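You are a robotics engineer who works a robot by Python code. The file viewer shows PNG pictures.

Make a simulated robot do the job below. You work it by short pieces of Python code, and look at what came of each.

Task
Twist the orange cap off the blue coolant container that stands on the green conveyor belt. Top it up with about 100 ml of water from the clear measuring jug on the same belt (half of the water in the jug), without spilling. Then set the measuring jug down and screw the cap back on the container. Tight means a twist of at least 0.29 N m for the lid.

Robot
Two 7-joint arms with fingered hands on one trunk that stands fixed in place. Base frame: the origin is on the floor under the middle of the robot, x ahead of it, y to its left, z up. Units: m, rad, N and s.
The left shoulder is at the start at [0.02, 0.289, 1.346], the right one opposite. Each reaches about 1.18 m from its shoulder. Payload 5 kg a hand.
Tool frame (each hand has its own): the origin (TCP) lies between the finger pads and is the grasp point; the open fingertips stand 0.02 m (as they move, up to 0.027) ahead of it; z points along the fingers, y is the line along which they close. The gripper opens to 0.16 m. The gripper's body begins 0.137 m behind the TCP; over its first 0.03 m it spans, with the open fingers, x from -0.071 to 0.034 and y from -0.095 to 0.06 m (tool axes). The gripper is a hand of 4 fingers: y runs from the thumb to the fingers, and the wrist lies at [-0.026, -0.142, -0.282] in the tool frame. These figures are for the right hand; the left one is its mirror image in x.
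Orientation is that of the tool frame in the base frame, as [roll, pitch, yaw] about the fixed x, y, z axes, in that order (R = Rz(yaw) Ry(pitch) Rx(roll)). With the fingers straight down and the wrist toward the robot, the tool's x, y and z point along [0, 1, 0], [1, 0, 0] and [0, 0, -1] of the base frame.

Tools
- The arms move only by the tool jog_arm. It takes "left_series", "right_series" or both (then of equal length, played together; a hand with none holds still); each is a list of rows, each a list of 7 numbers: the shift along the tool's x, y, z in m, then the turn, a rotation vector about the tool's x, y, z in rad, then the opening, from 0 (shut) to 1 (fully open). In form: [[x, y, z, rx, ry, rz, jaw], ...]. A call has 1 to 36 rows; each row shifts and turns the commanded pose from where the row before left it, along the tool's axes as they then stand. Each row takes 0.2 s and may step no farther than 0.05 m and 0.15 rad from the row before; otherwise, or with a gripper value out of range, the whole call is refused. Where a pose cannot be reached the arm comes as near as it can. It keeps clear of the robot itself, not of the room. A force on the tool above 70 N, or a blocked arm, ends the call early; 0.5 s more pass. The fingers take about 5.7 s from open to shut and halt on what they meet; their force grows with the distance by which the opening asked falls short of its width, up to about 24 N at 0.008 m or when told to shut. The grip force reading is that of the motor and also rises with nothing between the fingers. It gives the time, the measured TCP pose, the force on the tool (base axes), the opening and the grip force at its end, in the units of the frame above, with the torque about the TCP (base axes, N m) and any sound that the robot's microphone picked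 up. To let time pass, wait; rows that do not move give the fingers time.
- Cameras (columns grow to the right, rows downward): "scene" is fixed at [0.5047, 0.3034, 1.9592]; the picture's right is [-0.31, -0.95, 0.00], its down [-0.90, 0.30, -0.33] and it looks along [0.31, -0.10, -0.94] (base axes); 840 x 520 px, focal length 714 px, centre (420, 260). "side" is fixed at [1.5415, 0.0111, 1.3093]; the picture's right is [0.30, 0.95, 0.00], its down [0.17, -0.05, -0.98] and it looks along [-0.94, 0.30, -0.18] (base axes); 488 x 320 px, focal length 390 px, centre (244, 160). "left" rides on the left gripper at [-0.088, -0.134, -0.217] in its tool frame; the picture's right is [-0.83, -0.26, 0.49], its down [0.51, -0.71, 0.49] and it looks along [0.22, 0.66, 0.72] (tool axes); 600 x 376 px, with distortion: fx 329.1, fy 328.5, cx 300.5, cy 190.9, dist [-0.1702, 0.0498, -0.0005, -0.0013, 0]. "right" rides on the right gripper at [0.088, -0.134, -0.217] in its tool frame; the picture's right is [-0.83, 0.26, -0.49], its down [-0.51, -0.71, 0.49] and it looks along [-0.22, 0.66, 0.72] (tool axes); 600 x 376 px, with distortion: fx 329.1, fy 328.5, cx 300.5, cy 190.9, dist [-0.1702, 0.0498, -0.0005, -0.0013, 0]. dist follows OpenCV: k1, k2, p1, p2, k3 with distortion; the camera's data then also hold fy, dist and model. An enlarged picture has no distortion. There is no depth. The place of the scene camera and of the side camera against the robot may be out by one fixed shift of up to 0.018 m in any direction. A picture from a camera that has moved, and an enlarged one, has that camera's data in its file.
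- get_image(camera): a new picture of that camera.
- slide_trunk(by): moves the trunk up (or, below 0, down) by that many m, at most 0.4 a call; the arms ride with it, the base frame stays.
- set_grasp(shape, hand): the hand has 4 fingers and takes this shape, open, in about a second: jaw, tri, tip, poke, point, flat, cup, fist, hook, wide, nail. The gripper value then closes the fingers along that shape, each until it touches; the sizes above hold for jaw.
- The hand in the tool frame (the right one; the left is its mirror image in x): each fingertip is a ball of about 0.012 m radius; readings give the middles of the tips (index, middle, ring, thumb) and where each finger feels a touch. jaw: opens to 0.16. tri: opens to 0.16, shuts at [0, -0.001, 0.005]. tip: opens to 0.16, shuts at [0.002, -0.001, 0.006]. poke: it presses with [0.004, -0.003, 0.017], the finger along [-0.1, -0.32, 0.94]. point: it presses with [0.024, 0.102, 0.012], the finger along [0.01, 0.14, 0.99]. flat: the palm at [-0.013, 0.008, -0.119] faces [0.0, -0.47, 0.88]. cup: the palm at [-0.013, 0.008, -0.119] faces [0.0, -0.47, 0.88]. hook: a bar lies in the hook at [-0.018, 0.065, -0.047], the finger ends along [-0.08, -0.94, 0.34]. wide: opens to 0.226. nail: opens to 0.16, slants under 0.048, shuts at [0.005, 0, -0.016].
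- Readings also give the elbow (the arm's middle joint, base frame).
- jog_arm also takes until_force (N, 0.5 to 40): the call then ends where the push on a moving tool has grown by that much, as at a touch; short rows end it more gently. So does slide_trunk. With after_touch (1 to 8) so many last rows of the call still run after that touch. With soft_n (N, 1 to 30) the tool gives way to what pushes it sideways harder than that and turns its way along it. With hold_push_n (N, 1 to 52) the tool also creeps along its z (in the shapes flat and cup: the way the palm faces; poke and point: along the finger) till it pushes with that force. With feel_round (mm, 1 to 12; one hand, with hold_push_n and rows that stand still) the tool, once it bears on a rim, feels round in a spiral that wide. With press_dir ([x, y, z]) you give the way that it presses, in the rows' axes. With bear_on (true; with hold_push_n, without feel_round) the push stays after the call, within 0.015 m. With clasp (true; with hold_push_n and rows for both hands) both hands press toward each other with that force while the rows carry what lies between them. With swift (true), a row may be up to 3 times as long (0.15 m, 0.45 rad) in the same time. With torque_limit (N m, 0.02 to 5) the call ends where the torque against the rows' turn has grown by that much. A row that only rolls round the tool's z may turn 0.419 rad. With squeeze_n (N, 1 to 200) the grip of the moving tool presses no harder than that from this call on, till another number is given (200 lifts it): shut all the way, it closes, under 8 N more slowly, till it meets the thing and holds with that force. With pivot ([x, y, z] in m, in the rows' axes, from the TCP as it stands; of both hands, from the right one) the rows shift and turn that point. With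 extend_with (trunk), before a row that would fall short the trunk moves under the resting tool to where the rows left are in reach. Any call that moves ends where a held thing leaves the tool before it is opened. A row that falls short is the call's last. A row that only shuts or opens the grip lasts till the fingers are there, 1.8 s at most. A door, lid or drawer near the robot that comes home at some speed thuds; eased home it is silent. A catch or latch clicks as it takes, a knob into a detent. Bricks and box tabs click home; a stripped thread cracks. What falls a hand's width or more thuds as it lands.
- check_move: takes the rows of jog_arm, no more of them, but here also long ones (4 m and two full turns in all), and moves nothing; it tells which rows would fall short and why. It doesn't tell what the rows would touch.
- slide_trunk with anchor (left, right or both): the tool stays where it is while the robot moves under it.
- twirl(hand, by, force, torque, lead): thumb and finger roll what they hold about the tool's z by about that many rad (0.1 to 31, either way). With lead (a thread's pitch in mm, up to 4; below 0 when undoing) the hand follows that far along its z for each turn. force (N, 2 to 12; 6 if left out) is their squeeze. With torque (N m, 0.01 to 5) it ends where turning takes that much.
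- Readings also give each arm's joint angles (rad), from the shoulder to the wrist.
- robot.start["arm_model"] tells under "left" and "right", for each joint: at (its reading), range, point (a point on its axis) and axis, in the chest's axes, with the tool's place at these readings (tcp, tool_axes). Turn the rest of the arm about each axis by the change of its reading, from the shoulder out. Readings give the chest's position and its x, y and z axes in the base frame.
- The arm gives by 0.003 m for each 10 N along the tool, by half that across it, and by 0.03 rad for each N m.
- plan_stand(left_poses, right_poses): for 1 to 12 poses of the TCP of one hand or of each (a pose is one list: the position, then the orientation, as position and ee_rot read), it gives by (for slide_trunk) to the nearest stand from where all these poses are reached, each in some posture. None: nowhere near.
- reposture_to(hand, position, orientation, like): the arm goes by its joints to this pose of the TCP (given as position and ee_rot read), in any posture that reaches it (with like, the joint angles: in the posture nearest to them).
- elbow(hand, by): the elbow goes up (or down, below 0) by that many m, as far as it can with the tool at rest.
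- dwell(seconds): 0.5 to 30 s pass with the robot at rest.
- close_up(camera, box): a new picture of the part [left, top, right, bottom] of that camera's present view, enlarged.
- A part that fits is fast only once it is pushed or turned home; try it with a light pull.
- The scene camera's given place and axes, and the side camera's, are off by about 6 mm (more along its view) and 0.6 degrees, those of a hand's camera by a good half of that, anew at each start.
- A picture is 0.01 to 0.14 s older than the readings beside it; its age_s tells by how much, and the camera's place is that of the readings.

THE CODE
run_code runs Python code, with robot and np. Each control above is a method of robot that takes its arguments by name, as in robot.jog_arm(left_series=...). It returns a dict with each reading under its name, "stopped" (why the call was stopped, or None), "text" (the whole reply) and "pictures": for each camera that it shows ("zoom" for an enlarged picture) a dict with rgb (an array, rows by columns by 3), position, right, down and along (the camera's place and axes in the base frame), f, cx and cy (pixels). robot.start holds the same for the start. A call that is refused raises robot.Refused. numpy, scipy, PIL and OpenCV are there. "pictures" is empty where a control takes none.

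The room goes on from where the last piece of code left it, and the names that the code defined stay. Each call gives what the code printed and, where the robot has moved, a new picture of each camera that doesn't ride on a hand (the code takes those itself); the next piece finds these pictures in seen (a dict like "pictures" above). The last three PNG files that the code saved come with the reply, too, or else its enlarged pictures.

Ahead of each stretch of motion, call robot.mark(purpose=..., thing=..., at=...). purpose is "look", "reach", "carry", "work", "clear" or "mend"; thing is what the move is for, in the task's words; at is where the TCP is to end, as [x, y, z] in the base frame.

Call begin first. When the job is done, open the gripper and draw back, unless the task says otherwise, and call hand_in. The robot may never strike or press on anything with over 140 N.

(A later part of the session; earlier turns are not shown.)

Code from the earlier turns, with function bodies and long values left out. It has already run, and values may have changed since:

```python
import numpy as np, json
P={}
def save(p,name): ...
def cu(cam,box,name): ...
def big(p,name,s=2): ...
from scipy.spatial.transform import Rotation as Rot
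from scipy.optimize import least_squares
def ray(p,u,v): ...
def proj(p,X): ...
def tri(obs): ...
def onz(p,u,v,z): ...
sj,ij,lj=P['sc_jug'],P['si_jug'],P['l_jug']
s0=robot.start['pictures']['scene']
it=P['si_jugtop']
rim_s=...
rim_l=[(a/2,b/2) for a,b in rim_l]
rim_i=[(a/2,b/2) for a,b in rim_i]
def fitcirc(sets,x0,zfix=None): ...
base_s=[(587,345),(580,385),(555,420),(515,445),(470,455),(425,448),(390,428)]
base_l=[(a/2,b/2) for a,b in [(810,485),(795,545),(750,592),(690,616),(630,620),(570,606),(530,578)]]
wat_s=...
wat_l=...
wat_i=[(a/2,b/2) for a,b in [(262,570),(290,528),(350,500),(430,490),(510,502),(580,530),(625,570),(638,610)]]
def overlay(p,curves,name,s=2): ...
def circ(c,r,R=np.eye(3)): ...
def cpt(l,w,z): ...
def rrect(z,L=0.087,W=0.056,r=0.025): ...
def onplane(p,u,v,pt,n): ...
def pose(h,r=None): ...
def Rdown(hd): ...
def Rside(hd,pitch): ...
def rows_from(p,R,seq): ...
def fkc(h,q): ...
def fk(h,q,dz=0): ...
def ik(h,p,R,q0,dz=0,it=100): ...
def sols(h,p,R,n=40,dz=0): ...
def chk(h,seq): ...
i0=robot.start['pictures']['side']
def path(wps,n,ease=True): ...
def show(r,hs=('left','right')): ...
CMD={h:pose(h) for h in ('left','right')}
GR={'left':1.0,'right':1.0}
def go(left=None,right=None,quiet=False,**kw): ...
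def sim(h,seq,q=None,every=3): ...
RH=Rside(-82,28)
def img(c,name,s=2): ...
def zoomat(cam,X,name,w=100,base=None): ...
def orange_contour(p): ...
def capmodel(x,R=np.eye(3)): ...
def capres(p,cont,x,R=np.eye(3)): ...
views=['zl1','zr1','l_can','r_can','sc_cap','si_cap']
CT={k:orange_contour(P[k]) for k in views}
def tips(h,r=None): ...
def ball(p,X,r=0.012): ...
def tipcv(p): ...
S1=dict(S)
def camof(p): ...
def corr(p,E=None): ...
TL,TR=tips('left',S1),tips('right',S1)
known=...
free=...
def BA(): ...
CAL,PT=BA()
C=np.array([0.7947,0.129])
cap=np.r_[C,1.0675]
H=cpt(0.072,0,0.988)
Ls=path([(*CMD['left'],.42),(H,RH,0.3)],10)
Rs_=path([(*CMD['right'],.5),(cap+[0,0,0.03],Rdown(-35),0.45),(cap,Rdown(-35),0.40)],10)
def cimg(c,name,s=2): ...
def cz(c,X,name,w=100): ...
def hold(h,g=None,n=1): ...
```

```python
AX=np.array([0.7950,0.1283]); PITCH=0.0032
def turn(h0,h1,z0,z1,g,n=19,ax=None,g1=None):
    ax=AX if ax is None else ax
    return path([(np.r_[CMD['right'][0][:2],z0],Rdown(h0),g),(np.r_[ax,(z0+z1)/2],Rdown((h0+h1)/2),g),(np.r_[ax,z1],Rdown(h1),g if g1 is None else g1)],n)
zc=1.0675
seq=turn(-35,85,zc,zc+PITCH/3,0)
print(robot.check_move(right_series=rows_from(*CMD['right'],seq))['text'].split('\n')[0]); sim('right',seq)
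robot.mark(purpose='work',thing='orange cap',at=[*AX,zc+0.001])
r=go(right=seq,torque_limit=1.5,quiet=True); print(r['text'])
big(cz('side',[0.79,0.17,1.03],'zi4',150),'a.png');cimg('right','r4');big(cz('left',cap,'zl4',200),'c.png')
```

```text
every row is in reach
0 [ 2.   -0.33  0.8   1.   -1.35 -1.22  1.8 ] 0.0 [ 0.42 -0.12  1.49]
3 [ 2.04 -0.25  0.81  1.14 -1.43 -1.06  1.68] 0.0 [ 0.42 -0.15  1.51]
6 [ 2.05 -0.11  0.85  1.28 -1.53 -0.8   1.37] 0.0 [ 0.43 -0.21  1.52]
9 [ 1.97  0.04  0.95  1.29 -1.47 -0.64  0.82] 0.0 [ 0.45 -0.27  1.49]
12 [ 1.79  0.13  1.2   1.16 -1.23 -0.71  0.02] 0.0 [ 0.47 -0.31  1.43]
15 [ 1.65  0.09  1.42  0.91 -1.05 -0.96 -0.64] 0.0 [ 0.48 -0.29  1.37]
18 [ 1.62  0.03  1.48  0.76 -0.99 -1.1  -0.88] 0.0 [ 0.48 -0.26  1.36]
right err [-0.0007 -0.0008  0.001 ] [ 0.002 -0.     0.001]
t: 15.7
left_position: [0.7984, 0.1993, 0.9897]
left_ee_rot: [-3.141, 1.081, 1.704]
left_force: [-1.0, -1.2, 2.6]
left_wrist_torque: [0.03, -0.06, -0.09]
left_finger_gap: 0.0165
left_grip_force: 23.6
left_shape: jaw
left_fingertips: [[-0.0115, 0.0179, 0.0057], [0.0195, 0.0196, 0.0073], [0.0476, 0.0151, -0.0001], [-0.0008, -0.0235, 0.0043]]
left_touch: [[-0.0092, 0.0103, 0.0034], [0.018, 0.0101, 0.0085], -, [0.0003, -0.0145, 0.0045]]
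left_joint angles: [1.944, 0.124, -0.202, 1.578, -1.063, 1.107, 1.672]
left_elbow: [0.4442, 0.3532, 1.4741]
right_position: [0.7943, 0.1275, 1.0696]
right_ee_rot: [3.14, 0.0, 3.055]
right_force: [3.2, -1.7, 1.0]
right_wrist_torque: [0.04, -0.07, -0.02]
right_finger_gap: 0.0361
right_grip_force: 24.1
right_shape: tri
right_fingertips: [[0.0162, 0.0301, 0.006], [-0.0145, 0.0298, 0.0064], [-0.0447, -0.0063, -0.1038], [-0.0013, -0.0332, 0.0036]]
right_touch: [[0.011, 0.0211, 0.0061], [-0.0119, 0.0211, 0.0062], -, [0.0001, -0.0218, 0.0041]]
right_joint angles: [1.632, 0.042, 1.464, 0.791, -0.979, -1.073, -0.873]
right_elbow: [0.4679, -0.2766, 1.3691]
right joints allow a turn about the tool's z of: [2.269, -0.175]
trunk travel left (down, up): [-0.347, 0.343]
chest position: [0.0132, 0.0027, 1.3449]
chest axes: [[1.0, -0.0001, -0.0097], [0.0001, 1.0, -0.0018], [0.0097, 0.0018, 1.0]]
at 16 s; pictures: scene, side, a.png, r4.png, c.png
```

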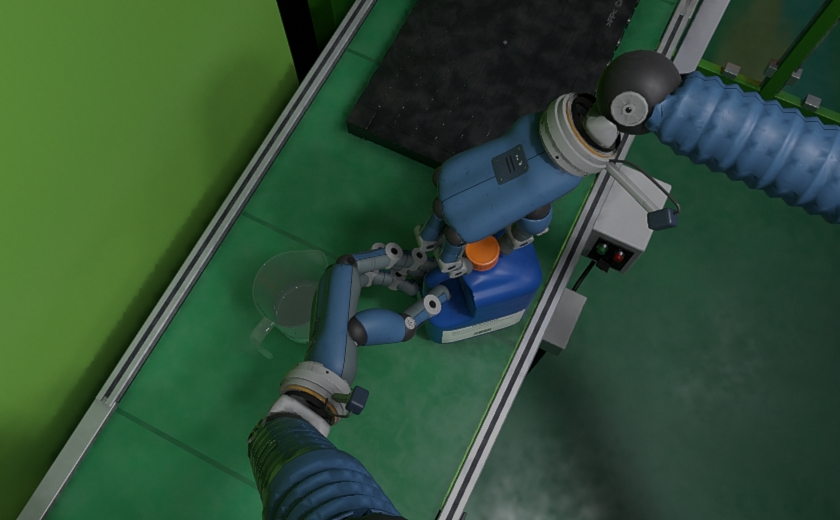

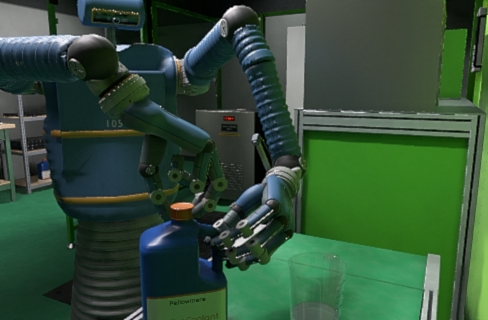

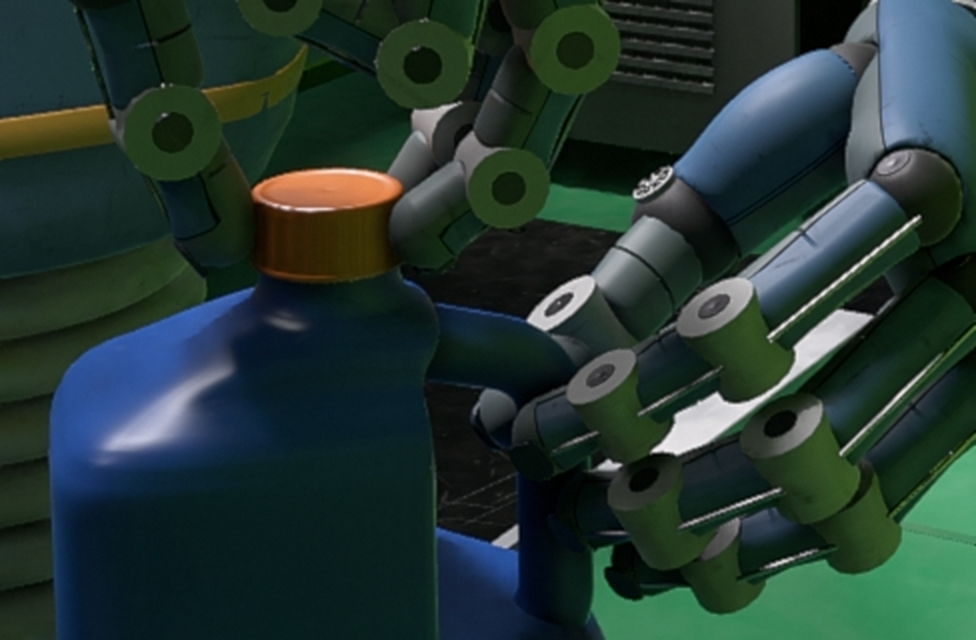

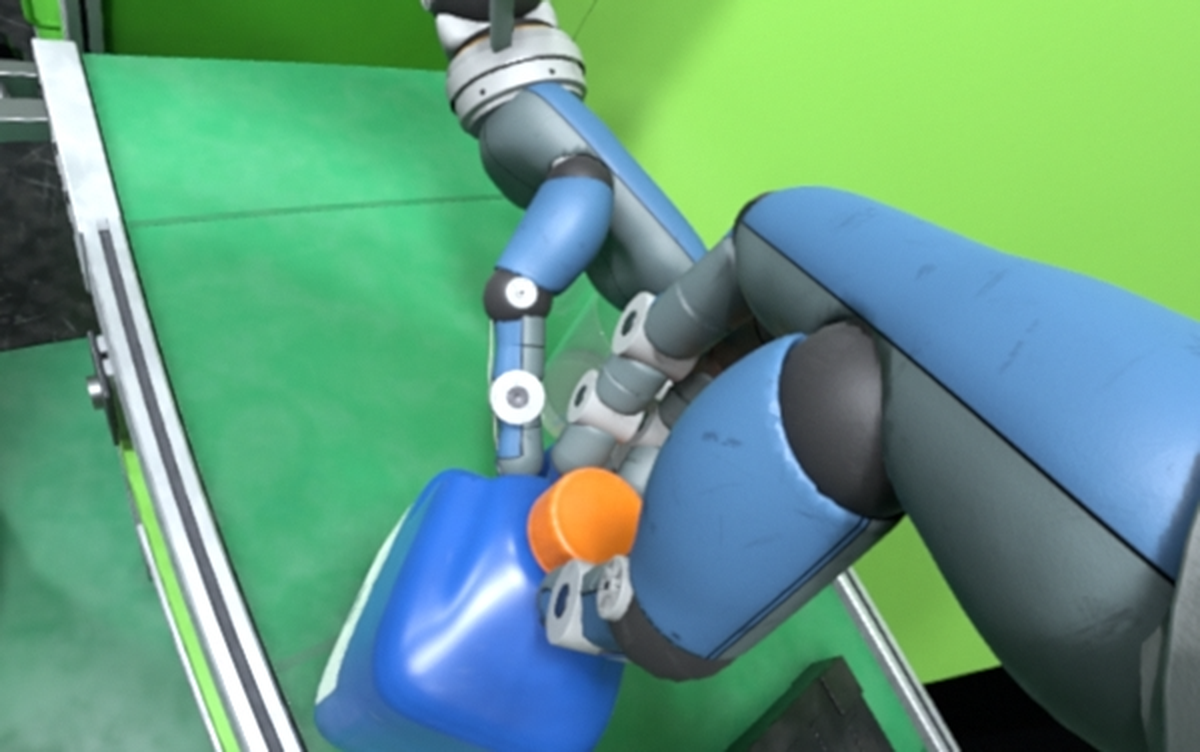

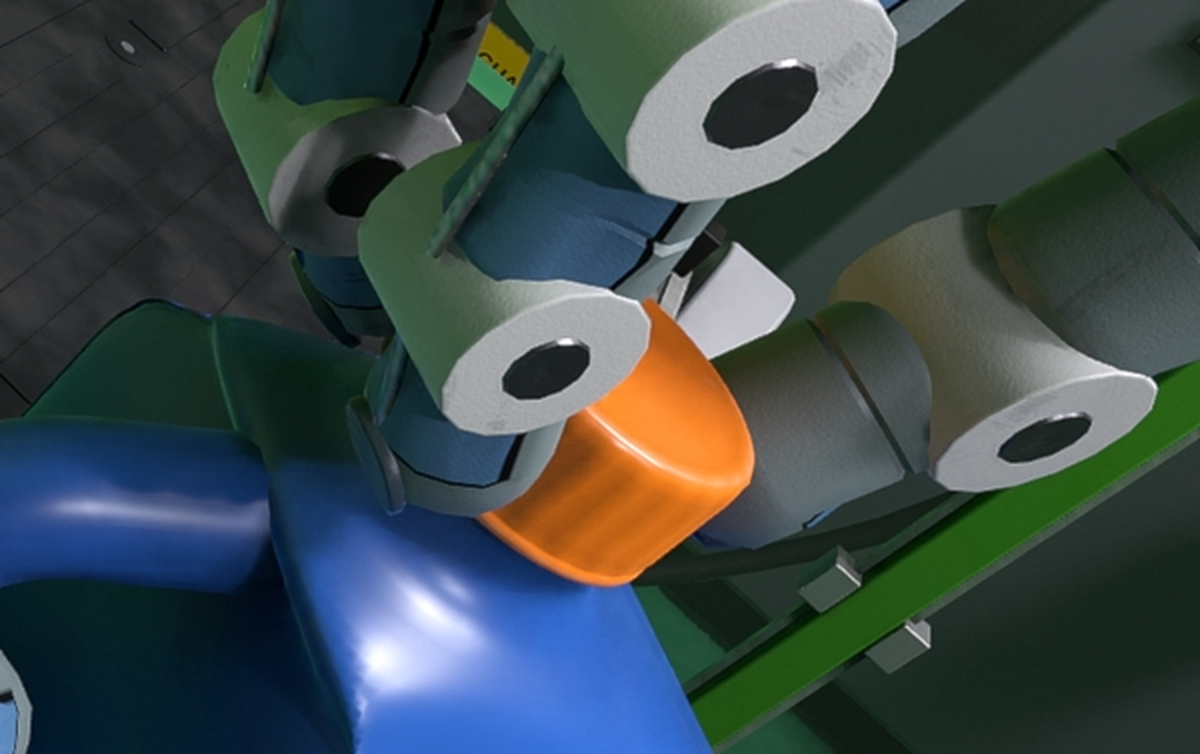

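```python
o,d=ray(corr(P['r4']),100/2,30/2); o2,d2=ray(corr(i0),303,230)
t=np.linalg.solve(np.c_[d[:2],-d2[:2]],(o2-o)[:2]); print('cabinet post',o+d*t[0])
def brief(r):
    print('t',r['t'],'stopped',r['stopped'])
    for k in r:
        if any(s in k for s in ('position','force','torque','gap','touch','sound','tips')) and 'chest' not in k: print('  ',k,r[k])
zc+=PITCH/3
robot.mark(purpose='reach',thing='orange cap',at=[*AX,zc])
seq=hold('right',0.36)+turn(85,-35,zc,zc,0.36)
r=go(right=seq,quiet=True);brief(r)
big(cz('side',[0.79,0.17,1.03],'zi5',150),'a.png');big(cz('left',cap,'zl5',200),'c.png')
r=go(right=hold('right',0,3),quiet=True);brief(r)
```

```text
cabinet post [0.1197 0.7342 0.6332]
right err [ 0.0009 -0.0016  0.0017] [-0.    -0.    -0.004]
t 21.1 stopped None
   left_position [0.8012, 0.1988, 0.99]
   left_force [2.9, -1.2, 1.7]
   left_wrist_torque [0.08, -0.1, 0.11]
   left_finger_gap 0.0166
   left_grip_force 23.8
   left_fingertips [[-0.0115, 0.0179, 0.0057], [0.019, 0.0201, 0.0059], [0.0476, 0.0151, -0.0001], [-0.0008, -0.0235, 0.0043]]
   left_touch [[-0.0085, 0.0093, 0.0038], [0.0173, 0.0096, 0.0091], None, [-0.0009, -0.0129, 0.0043]]
   right_position [0.7959, 0.1267, 1.0703]
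   right_force [-0.7, -0.2, 0.2]
   right_wrist_torque [0.02, -0.01, 0.03]
   right_finger_gap 0.0572
   right_grip_force 0.1
   right_fingertips [[0.0158, 0.0413, 0.0072], [-0.015, 0.0422, 0.0062], [-0.0451, -0.0114, -0.0877], [0.0004, -0.0432, 0.0042]]
right err [ 0.0008 -0.0014  0.0016] [-0.002 -0.002 -0.004]
t 23.4 stopped None
   left_position [0.7994, 0.1985, 0.9887]
   left_force [1.7, -1.7, 2.2]
   left_mean force [1.91, -1.53, 1.64]
   left_wrist_torque [0.05, -0.07, 0.1]
   left_finger_gap 0.0166
   left_grip_force 23.9
   left_fingertips [[-0.0115, 0.0179, 0.0057], [0.019, 0.0201, 0.0059], [0.0476, 0.0151, -0.0001], [-0.0008, -0.0235, 0.0043]]
   left_touch [[-0.0094, 0.0106, 0.0032], [0.0179, 0.01, 0.0095], None, [0.0001, -0.0131, 0.0037]]
   right_position [0.7958, 0.1269, 1.0702]
   right_force [1.1, -0.2, -0.2]
   right_mean force [0.72, -0.42, 0.19]
   right_wrist_torque [-0.07, -0.05, -0.07]
   right_finger_gap 0.0373
   right_grip_force 16.4
   right_fingertips [[0.0159, 0.0323, 0.0055], [-0.0164, 0.0296, 0.0062], [-0.0453, -0.0081, -0.1019], [0.0, -0.0316, 0.0035]]
   right_touch [[0.0119, 0.023, 0.0065], [-0.0115, 0.0211, 0.0063], None, [0.0001, -0.0216, 0.0045]]
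at 23 s; pictures: scene, side, a.png, c.png
```

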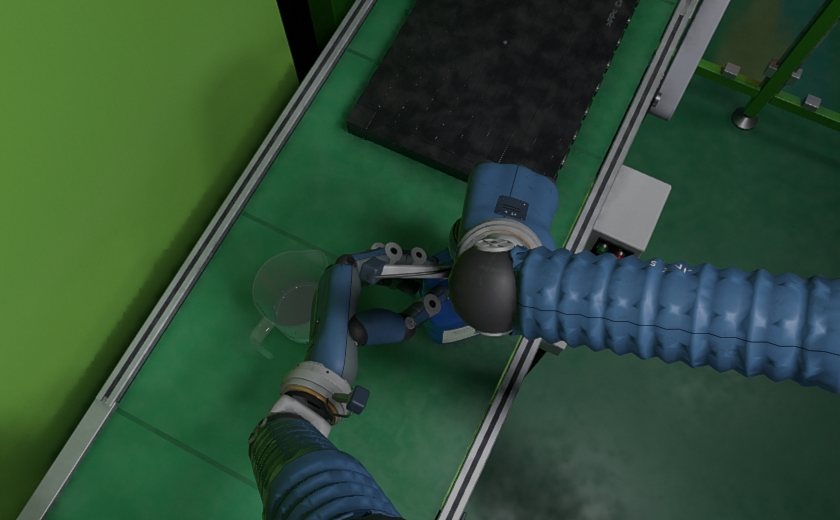

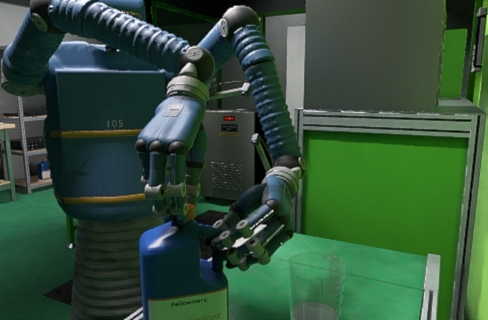

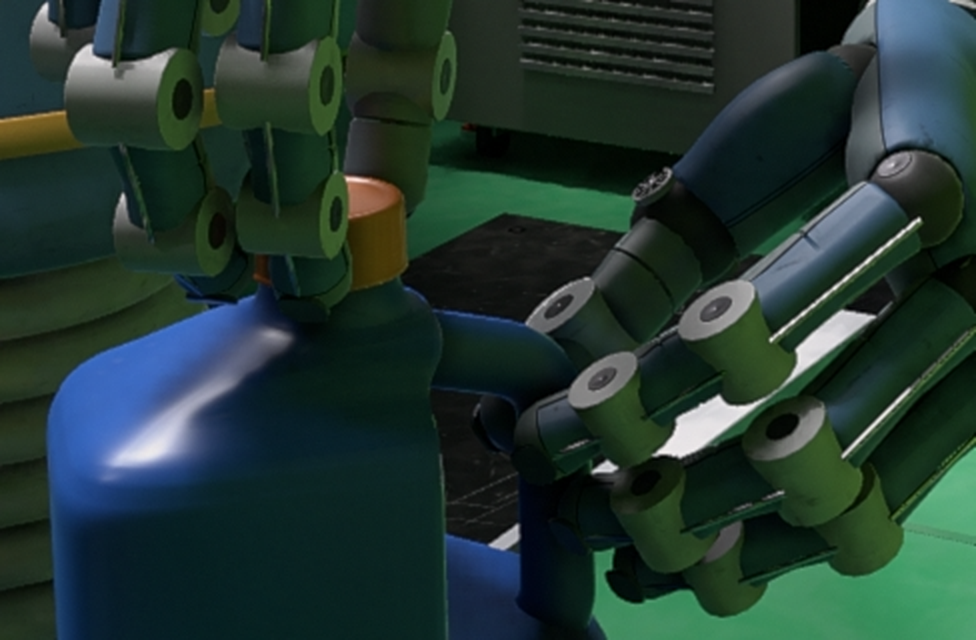

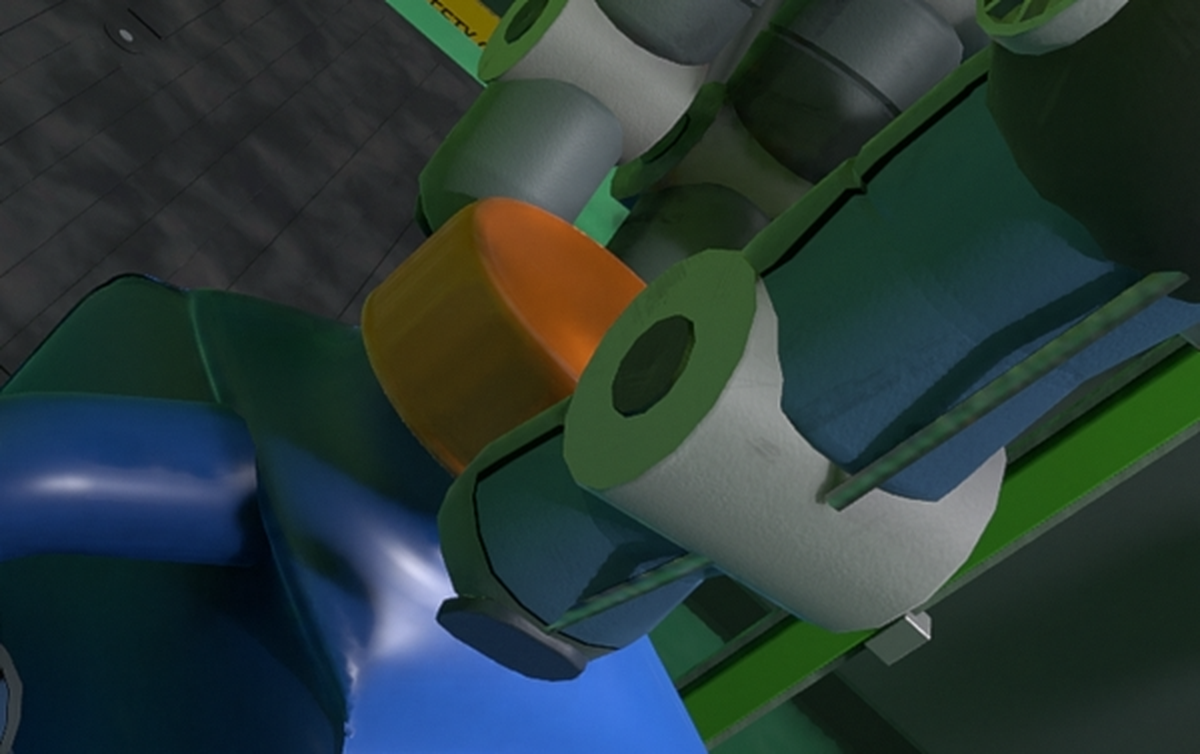

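```python
AX=np.array([0.7962,0.1283])
robot.mark(purpose='work',thing='orange cap',at=[*AX,zc+0.001])
r=go(right=turn(-35,85,zc,zc+PITCH/3,0),torque_limit=1.5,quiet=True);brief(r); zc+=PITCH/3
big(cz('side',[0.79,0.17,1.03],'zi6',150),'a.png');big(cz('left',cap,'zl6',200),'c.png')
```

```text
right err [-0.001  -0.001   0.0021] [-0.001  0.     0.005]
t 27.8 stopped None
   left_position [0.7996, 0.1993, 0.9893]
   left_force [0.0, -0.7, 3.1]
   left_wrist_torque [0.04, -0.09, 0.01]
   left_finger_gap 0.0169
   left_grip_force 24.0
   left_fingertips [[-0.0115, 0.0179, 0.0057], [0.0198, 0.0201, 0.0072], [0.0476, 0.0151, -0.0001], [0.0002, -0.0235, 0.0042]]
   left_touch [[-0.0093, 0.0101, 0.0033], [0.018, 0.0112, 0.0083], None, [0.0008, -0.0129, 0.0034]]
   right_position [0.7952, 0.1273, 1.0717]
   right_force [2.6, -1.8, 1.8]
   right_wrist_torque [-0.11, -0.01, -0.1]
   right_finger_gap 0.036
   right_grip_force 24.0
   right_fingertips [[0.0151, 0.0313, 0.0069], [-0.0149, 0.0302, 0.0059], [-0.0451, -0.007, -0.1037], [0.0, -0.0316, 0.0035]]
   right_touch [[0.0112, 0.0227, 0.0062], [-0.0116, 0.0206, 0.0062], None, [0.0001, -0.0219, 0.0042]]
at 28 s; pictures: scene, side, a.png, c.png
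```

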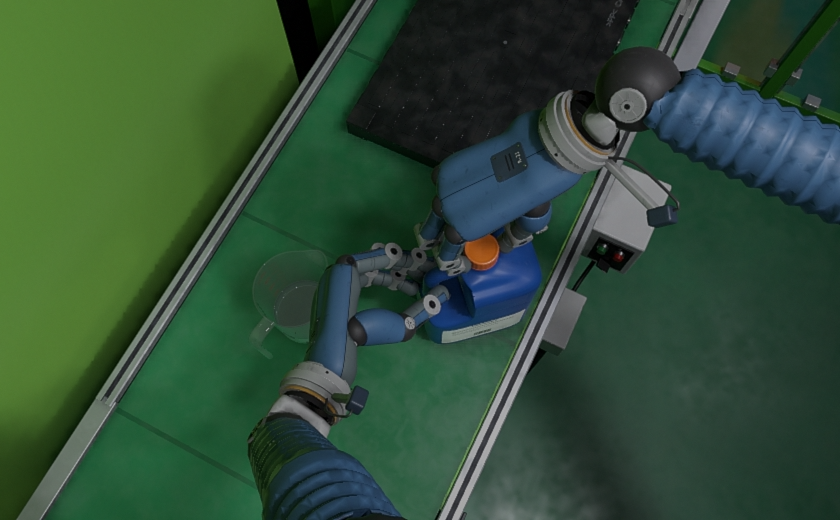

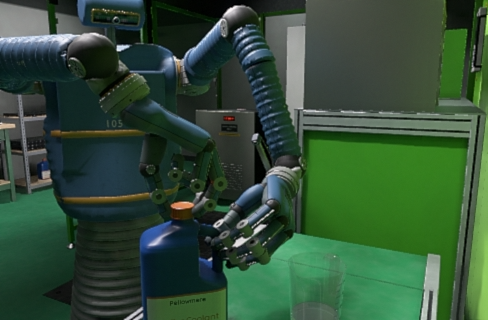

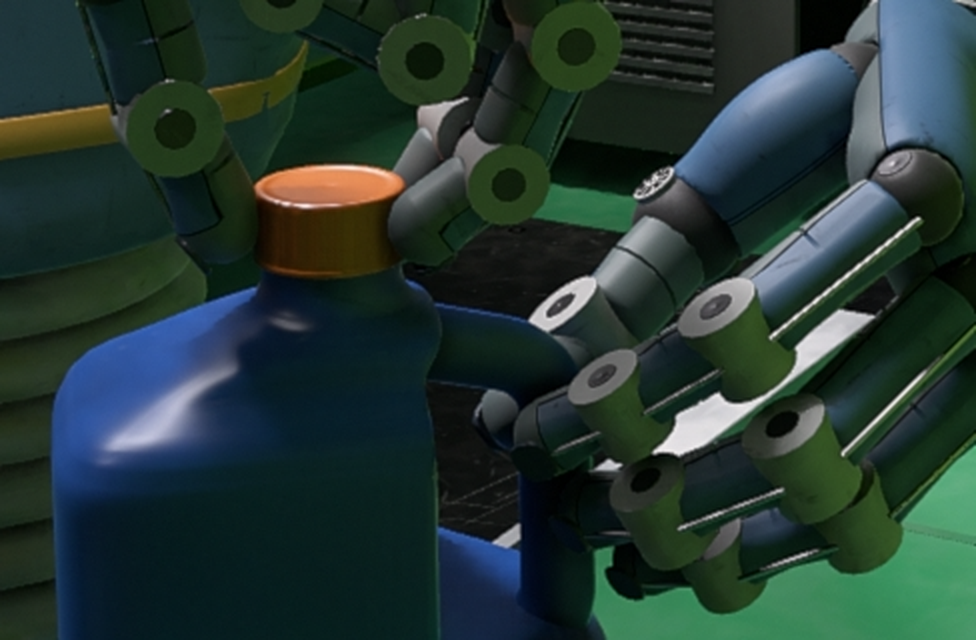

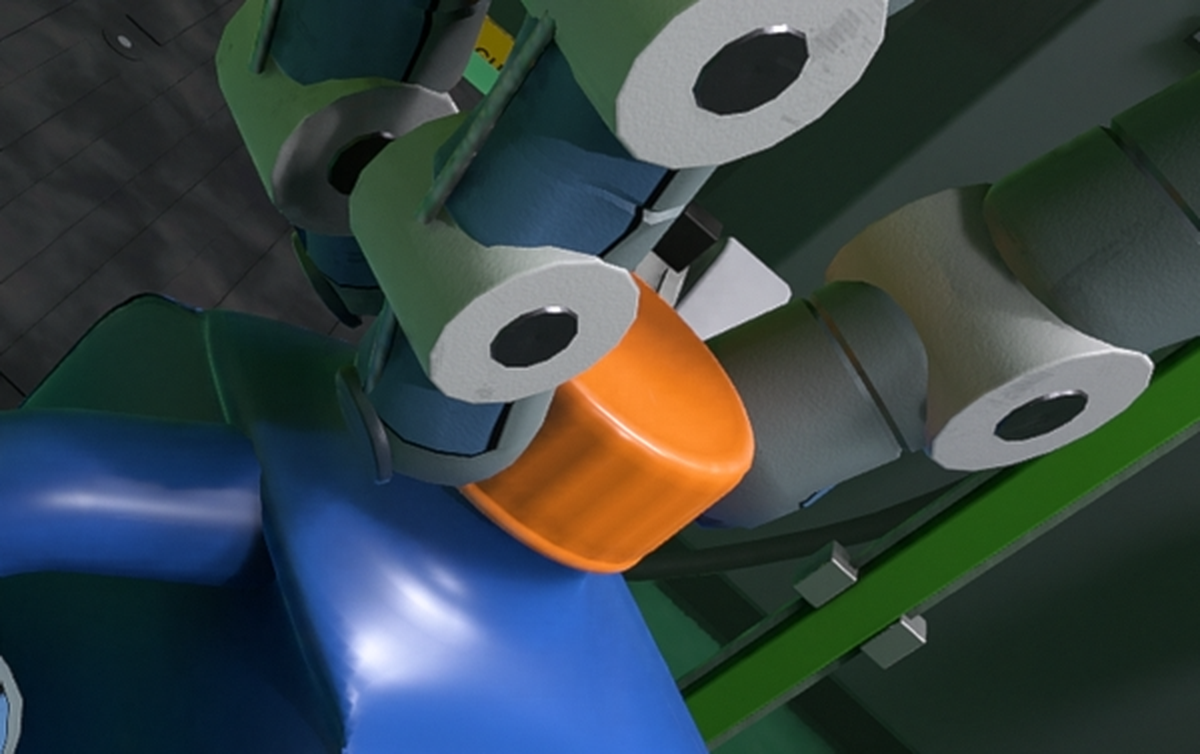

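```python
PITCH=0.0038
def regrip(h0,h1,z,purpose='reach'):
    robot.mark(purpose=purpose,thing='orange cap',at=[*AX,z])
    seq=hold('right',0.36)+turn(h0,h1,CMD['right'][0][2],z,0.36)
    seq+= [(seq[-1][0],seq[-1][1],0)]*4
    r=go(right=seq,quiet=True);brief(r);return r
AX=np.array([0.7970,0.1280]); zc+=0.0005
regrip(85,-35,zc)
robot.mark(purpose='work',thing='orange cap',at=[*AX,zc+0.004])
seq=turn(-35,85,zc,zc+PITCH/3,0); zc+=PITCH/3
seq+=[(np.r_[AX,zc+0.0015],Rdown(85),0),(np.r_[AX,zc+0.003],Rdown(85),0)]+[(np.r_[AX,zc+0.003],Rdown(85),0)]*2
r=go(right=seq,torque_limit=1.5,quiet=True);brief(r)
big(cz('side',[0.79,0.17,1.03],'zi7',150),'a.png');big(cz('left',cap,'zl7',200),'c.png')
```

```text
right err [-0.0006 -0.0009  0.002 ] [ 0.004 -0.005 -0.006]
t 35.2 stopped None
   left_position [0.7995, 0.1991, 0.9892]
   left_force [1.3, -1.6, 1.8]
   left_mean force [1.53, -2.25, 2.48]
   left_wrist_torque [0.04, -0.07, 0.12]
   left_finger_gap 0.016
   left_grip_force 24.6
   left_fingertips [[-0.0104, 0.0191, 0.0065], [0.0198, 0.0201, 0.0072], [0.0476, 0.0151, -0.0001], [-0.0004, -0.0242, 0.0036]]
   left_touch [[-0.0087, 0.01, 0.0046], [0.0184, 0.0111, 0.0088], None, [0.0001, -0.0132, 0.0044]]
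   right_position [0.7964, 0.1271, 1.0721]
   right_force [0.7, 0.0, -0.5]
   right_mean force [1.02, 0.17, -0.07]
   right_wrist_torque [-0.01, -0.03, -0.07]
   right_finger_gap 0.0364
   right_grip_force 24.2
   right_fingertips [[0.0159, 0.0302, 0.0067], [-0.0154, 0.0279, 0.0063], [-0.0448, -0.0094, -0.1022], [0.0007, -0.0324, 0.0041]]
   right_touch [[0.013, 0.0209, 0.0075], [-0.011, 0.0206, 0.0053], None, [-0.0007, -0.0236, 0.0039]]
right err [-0.0013 -0.0023  0.0016] [-0.     0.002 -0.001]
t 39.9 stopped None
   left_position [0.7992, 0.1989, 0.9896]
   left_force [0.2, -2.1, 3.5]
   left_mean force [0.41, -2.24, 2.83]
   left_wrist_torque [0.03, -0.06, 0.04]
   left_finger_gap 0.0157
   left_grip_force 24.0
   left_fingertips [[-0.0097, 0.0183, 0.0058], [0.0198, 0.0201, 0.0072], [0.0476, 0.0151, -0.0001], [0.0002, -0.0239, 0.005]]
   left_touch [[-0.0076, 0.0099, 0.004], [0.0181, 0.0106, 0.0088], None, [-0.0005, -0.0128, 0.0033]]
   right_position [0.7957, 0.1257, 1.076]
   right_force [2.0, 0.8, 0.0]
   right_mean force [1.24, 1.19, -0.56]
   right_wrist_torque [0.0, -0.03, 0.0]
   right_finger_gap 0.0365
   right_grip_force 23.6
   right_fingertips [[0.0146, 0.0296, 0.0064], [-0.0154, 0.0279, 0.0063], [-0.0452, -0.0066, -0.1031], [0.0007, -0.0324, 0.0041]]
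   right_touch [[0.0127, 0.0208, 0.0069], [-0.0108, 0.0216, 0.0058], None, [-0.0013, -0.0233, 0.0041]]
at 40 s; pictures: scene, side, a.png, c.png
```

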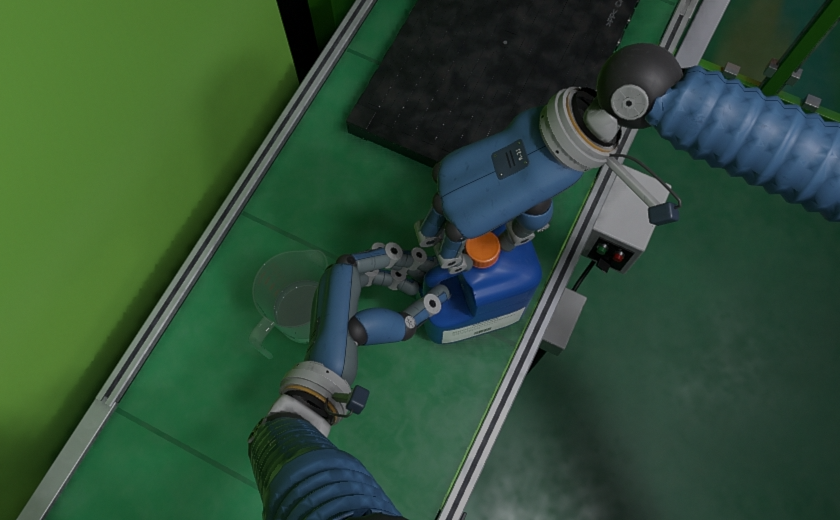

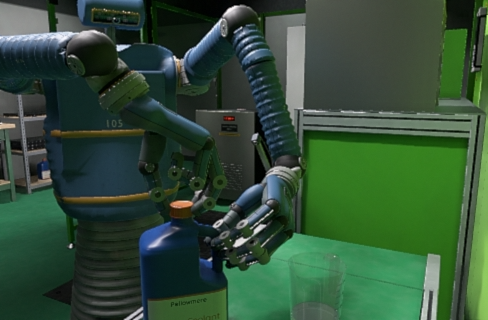

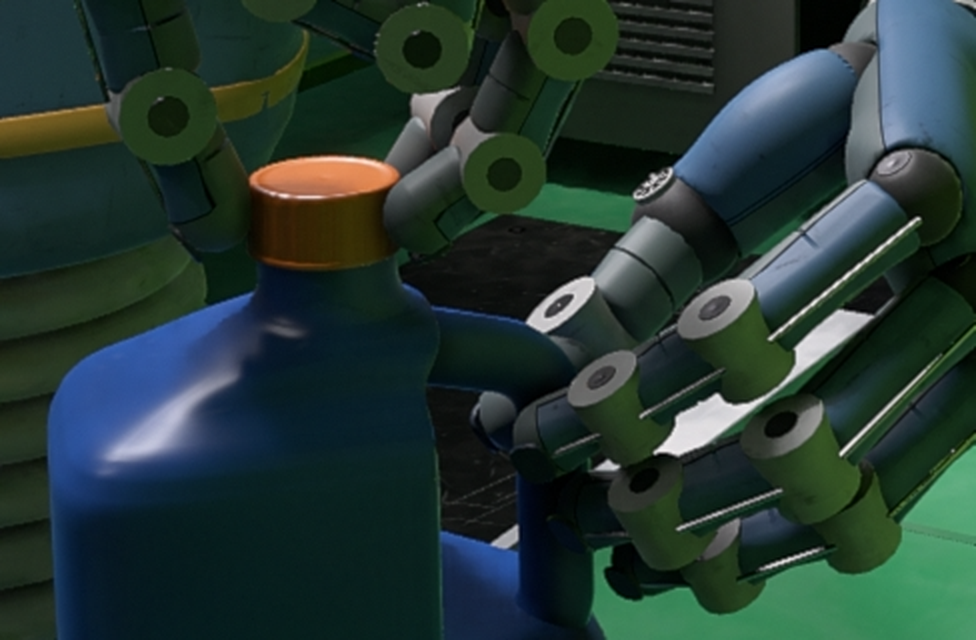

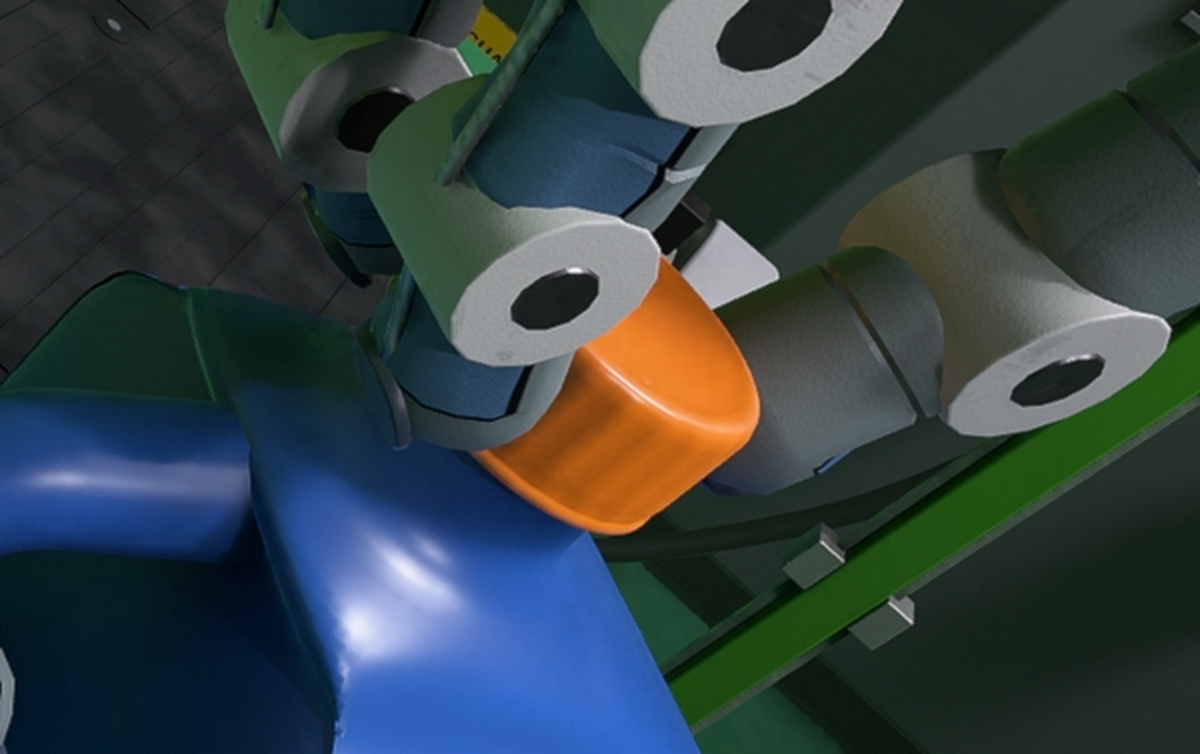

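```python
OFFPOSE=pose('right')
robot.mark(purpose='carry',thing='orange cap',at=[*AX,1.11])
seq=path([(*CMD['right'],0),(np.r_[AX+[0.0005,0.0005],1.108],Rdown(85),0)],5,ease=False)
r=go(right=seq,until_force=6,quiet=True);brief(r)
big(cz('side',[0.795,0.128,1.08],'zi8',82),'a.png');big(cz('left',cap,'zl8',200),'c.png');big(cz('scene',cap,'zs8',140),'b.png',1)
```

```text
right err [-0.0003 -0.001  -0.0001] [-0.     0.002 -0.001]
t 41.8 stopped None
   left_position [0.7995, 0.1992, 0.9894]
   left_force [1.3, -1.3, 2.9]
   left_wrist_torque [0.09, -0.06, 0.04]
   left_finger_gap 0.0157
   left_grip_force 24.0
   left_fingertips [[-0.0097, 0.0183, 0.0058], [0.0198, 0.0201, 0.0072], [0.0476, 0.0151, -0.0001], [0.0002, -0.0239, 0.005]]
   left_touch [[-0.0084, 0.0095, 0.0042], [0.018, 0.0107, 0.0096], None, [0.0002, -0.0124, 0.0045]]
   right_position [0.7972, 0.1275, 1.1079]
   right_force [0.4, 0.2, 0.0]
   right_wrist_torque [-0.01, 0.02, -0.02]
   right_finger_gap 0.0357
   right_grip_force 24.1
   right_fingertips [[0.0146, 0.0296, 0.0064], [-0.0154, 0.0279, 0.0063], [-0.0452, -0.0066, -0.1031], [-0.0003, -0.0325, 0.005]]
   right_touch [[0.0114, 0.0211, 0.0065], [-0.0118, 0.0204, 0.0064], None, [-0.0011, -0.0225, 0.0036]]
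at 42 s; pictures: scene, side, a.png, c.png, b.png
```

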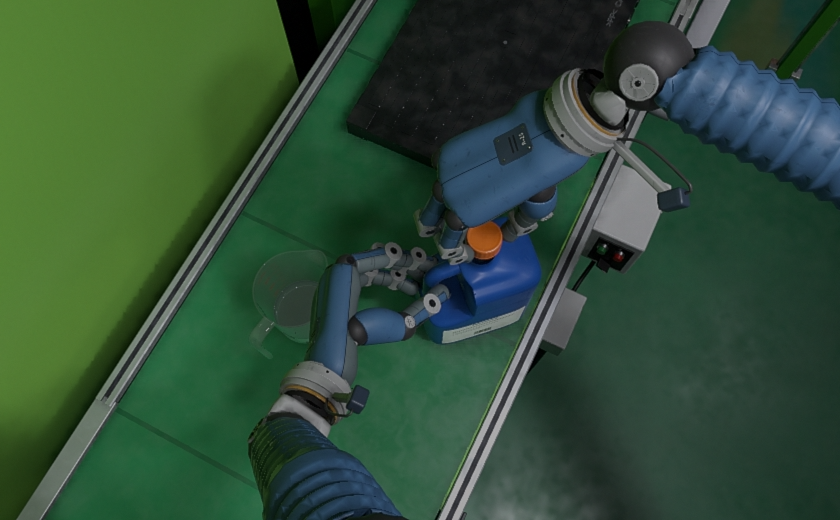

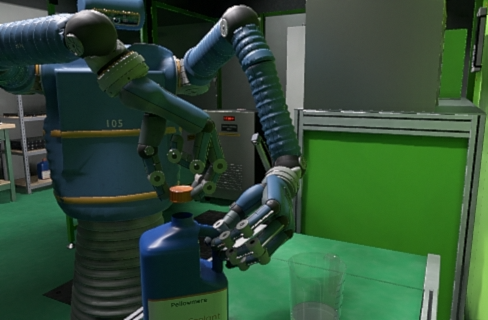

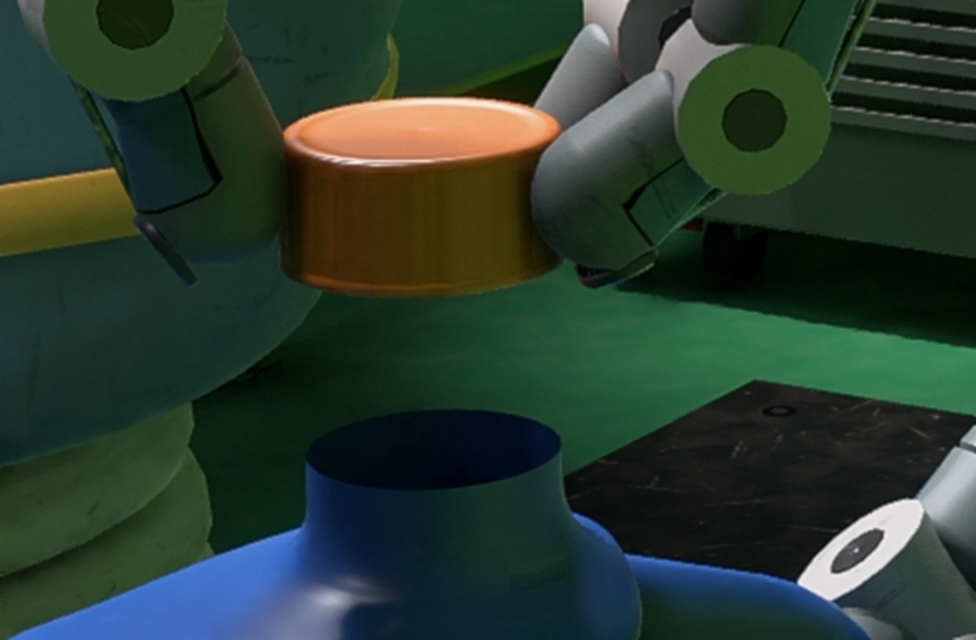

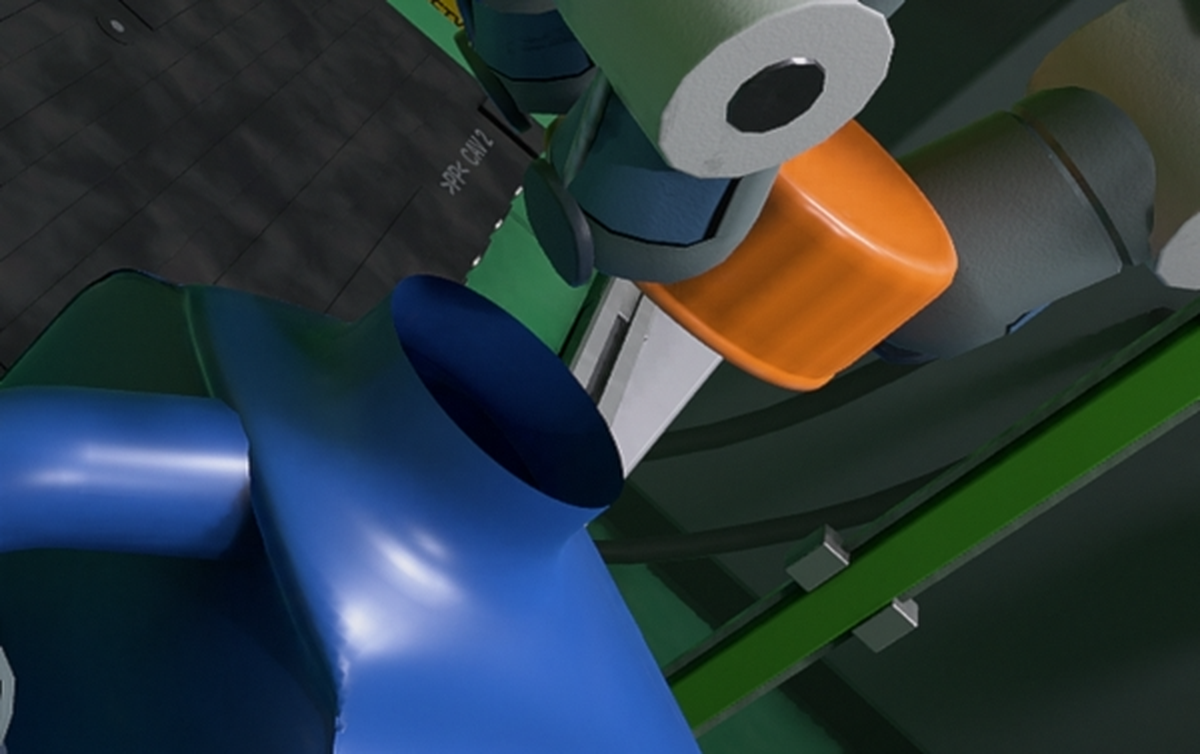

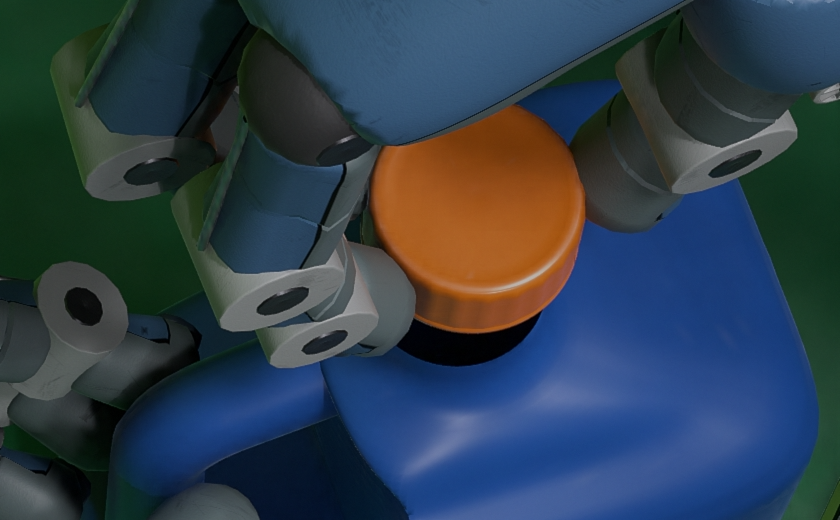

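```python
JC=np.array([0.8643,0.392,0]); JH=-52.7; GP=25
fj=np.array([np.cos(np.radians(JH)),np.sin(np.radians(JH)),0]); RJ=Rside(JH,GP)
G=JC+[0,0,0.88]
W2=JC-0.045*fj+[0,0,1.02]
Ls=hold('left',0.3)+path([(H,RH,1),(H-0.08*RH[:,2]+[0.005,0,0.012],Rside(-78,28),1),(np.array([0.815,0.36,1.045]),Rside(-62,26),1),(W2,RJ,1)],19)
PARK=np.array([0.82,-0.10,1.125])
Rs_=path([(*CMD['right'],0),(np.array([0.80,0.08,1.122]),Rdown(84),0),(PARK,Rdown(80),0)],12); Rs_=hold('right',0)+Rs_+[Rs_[-1]]*7
print(robot.check_move(left_series=rows_from(*CMD['left'],Ls),right_series=rows_from(*CMD['right'],Rs_))['text'].split('\n')[0]); sim('left',Ls,every=6)
robot.mark(purpose='reach',thing='clear measuring jug',at=W2.tolist())
r=go(Ls,Rs_)
big(cz('side',[0.795,0.128,1.06],'zi9',82),'a.png');big(cz('right',[0.797,0.128,1.06],'zr9',100),'c.png');big(cz('scene',cap,'zs9',140),'b.png',1)
```

```text
every row is in reach
0 [ 1.94  0.12 -0.2   1.57 -1.06  1.1   1.68] 0.0 [0.46 0.35 1.47]
6 [ 2.03  0.17 -0.26  1.64 -1.1   1.11  1.72] 0.0 [0.44 0.38 1.5 ]
12 [ 2.07  0.25 -0.3   1.71 -0.91  1.08  1.67] 0.0 [0.42 0.41 1.52]
18 [ 2.01  0.31 -0.3   1.65 -0.76  1.05  1.65] 0.0 [0.43 0.44 1.49]
19 [ 2.01  0.31 -0.3   1.65 -0.76  1.05  1.65] 0.0 [0.43 0.44 1.49]
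left err [-0.0002 -0.0005  0.0009] [-0.002  0.002 -0.004]
right err [-0.0021 -0.0009  0.0038] [-0.003  0.003 -0.   ]
t 47.4 stopped None
  left_position [0.8368, 0.4273, 1.0209]
  left_ee_rot [-3.135, 1.135, 2.224]
  left_force [-0.3, -0.3, 0.4]
  left_wrist_torque [-0.04, 0.01, 0.05]
  left_finger_gap 0.1517
  left_grip_force 0.0
  left_shape jaw
  left_fingertips [[-0.0104, 0.0918, 0.0054], [0.0199, 0.0922, 0.0063], [0.0488, 0.0929, 0.0005], [0.0, -0.0929, 0.003]]
  left_joint angles [2.018, 0.321, -0.29, 1.655, -0.763, 1.051, 1.642]
  left_elbow [0.413, 0.4395, 1.4979]
  right_position [0.8179, -0.1009, 1.1288]
  right_ee_rot [-3.138, -0.002, 2.967]
  right_force [-1.0, -0.1, -0.3]
  right_wrist_torque [-0.01, 0.0, 0.01]
  right_finger_gap 0.0357
  right_grip_force 24.0
  right_shape tri
  right_fingertips [[0.0146, 0.0296, 0.0064], [-0.0154, 0.0279, 0.0063], [-0.0452, -0.0066, -0.1031], [-0.0003, -0.0325, 0.005]]
  right_touch [[0.012, 0.021, 0.0072], [-0.0112, 0.021, 0.0058], None, [-0.0008, -0.023, 0.0039]]
  right_joint angles [1.689, 0.417, 1.513, 0.981, -0.981, -1.194, -0.918]
  right_elbow [0.441, -0.4382, 1.3938]
  left joints allow a turn about the tool's z of [1.745, -0.698]
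  right joints allow a turn about the tool's z of [2.967, -0.349]
  chest position [0.0128, 0.0032, 1.3444]
at 49 s; pictures: scene, side, a.png, c.png, b.png
```

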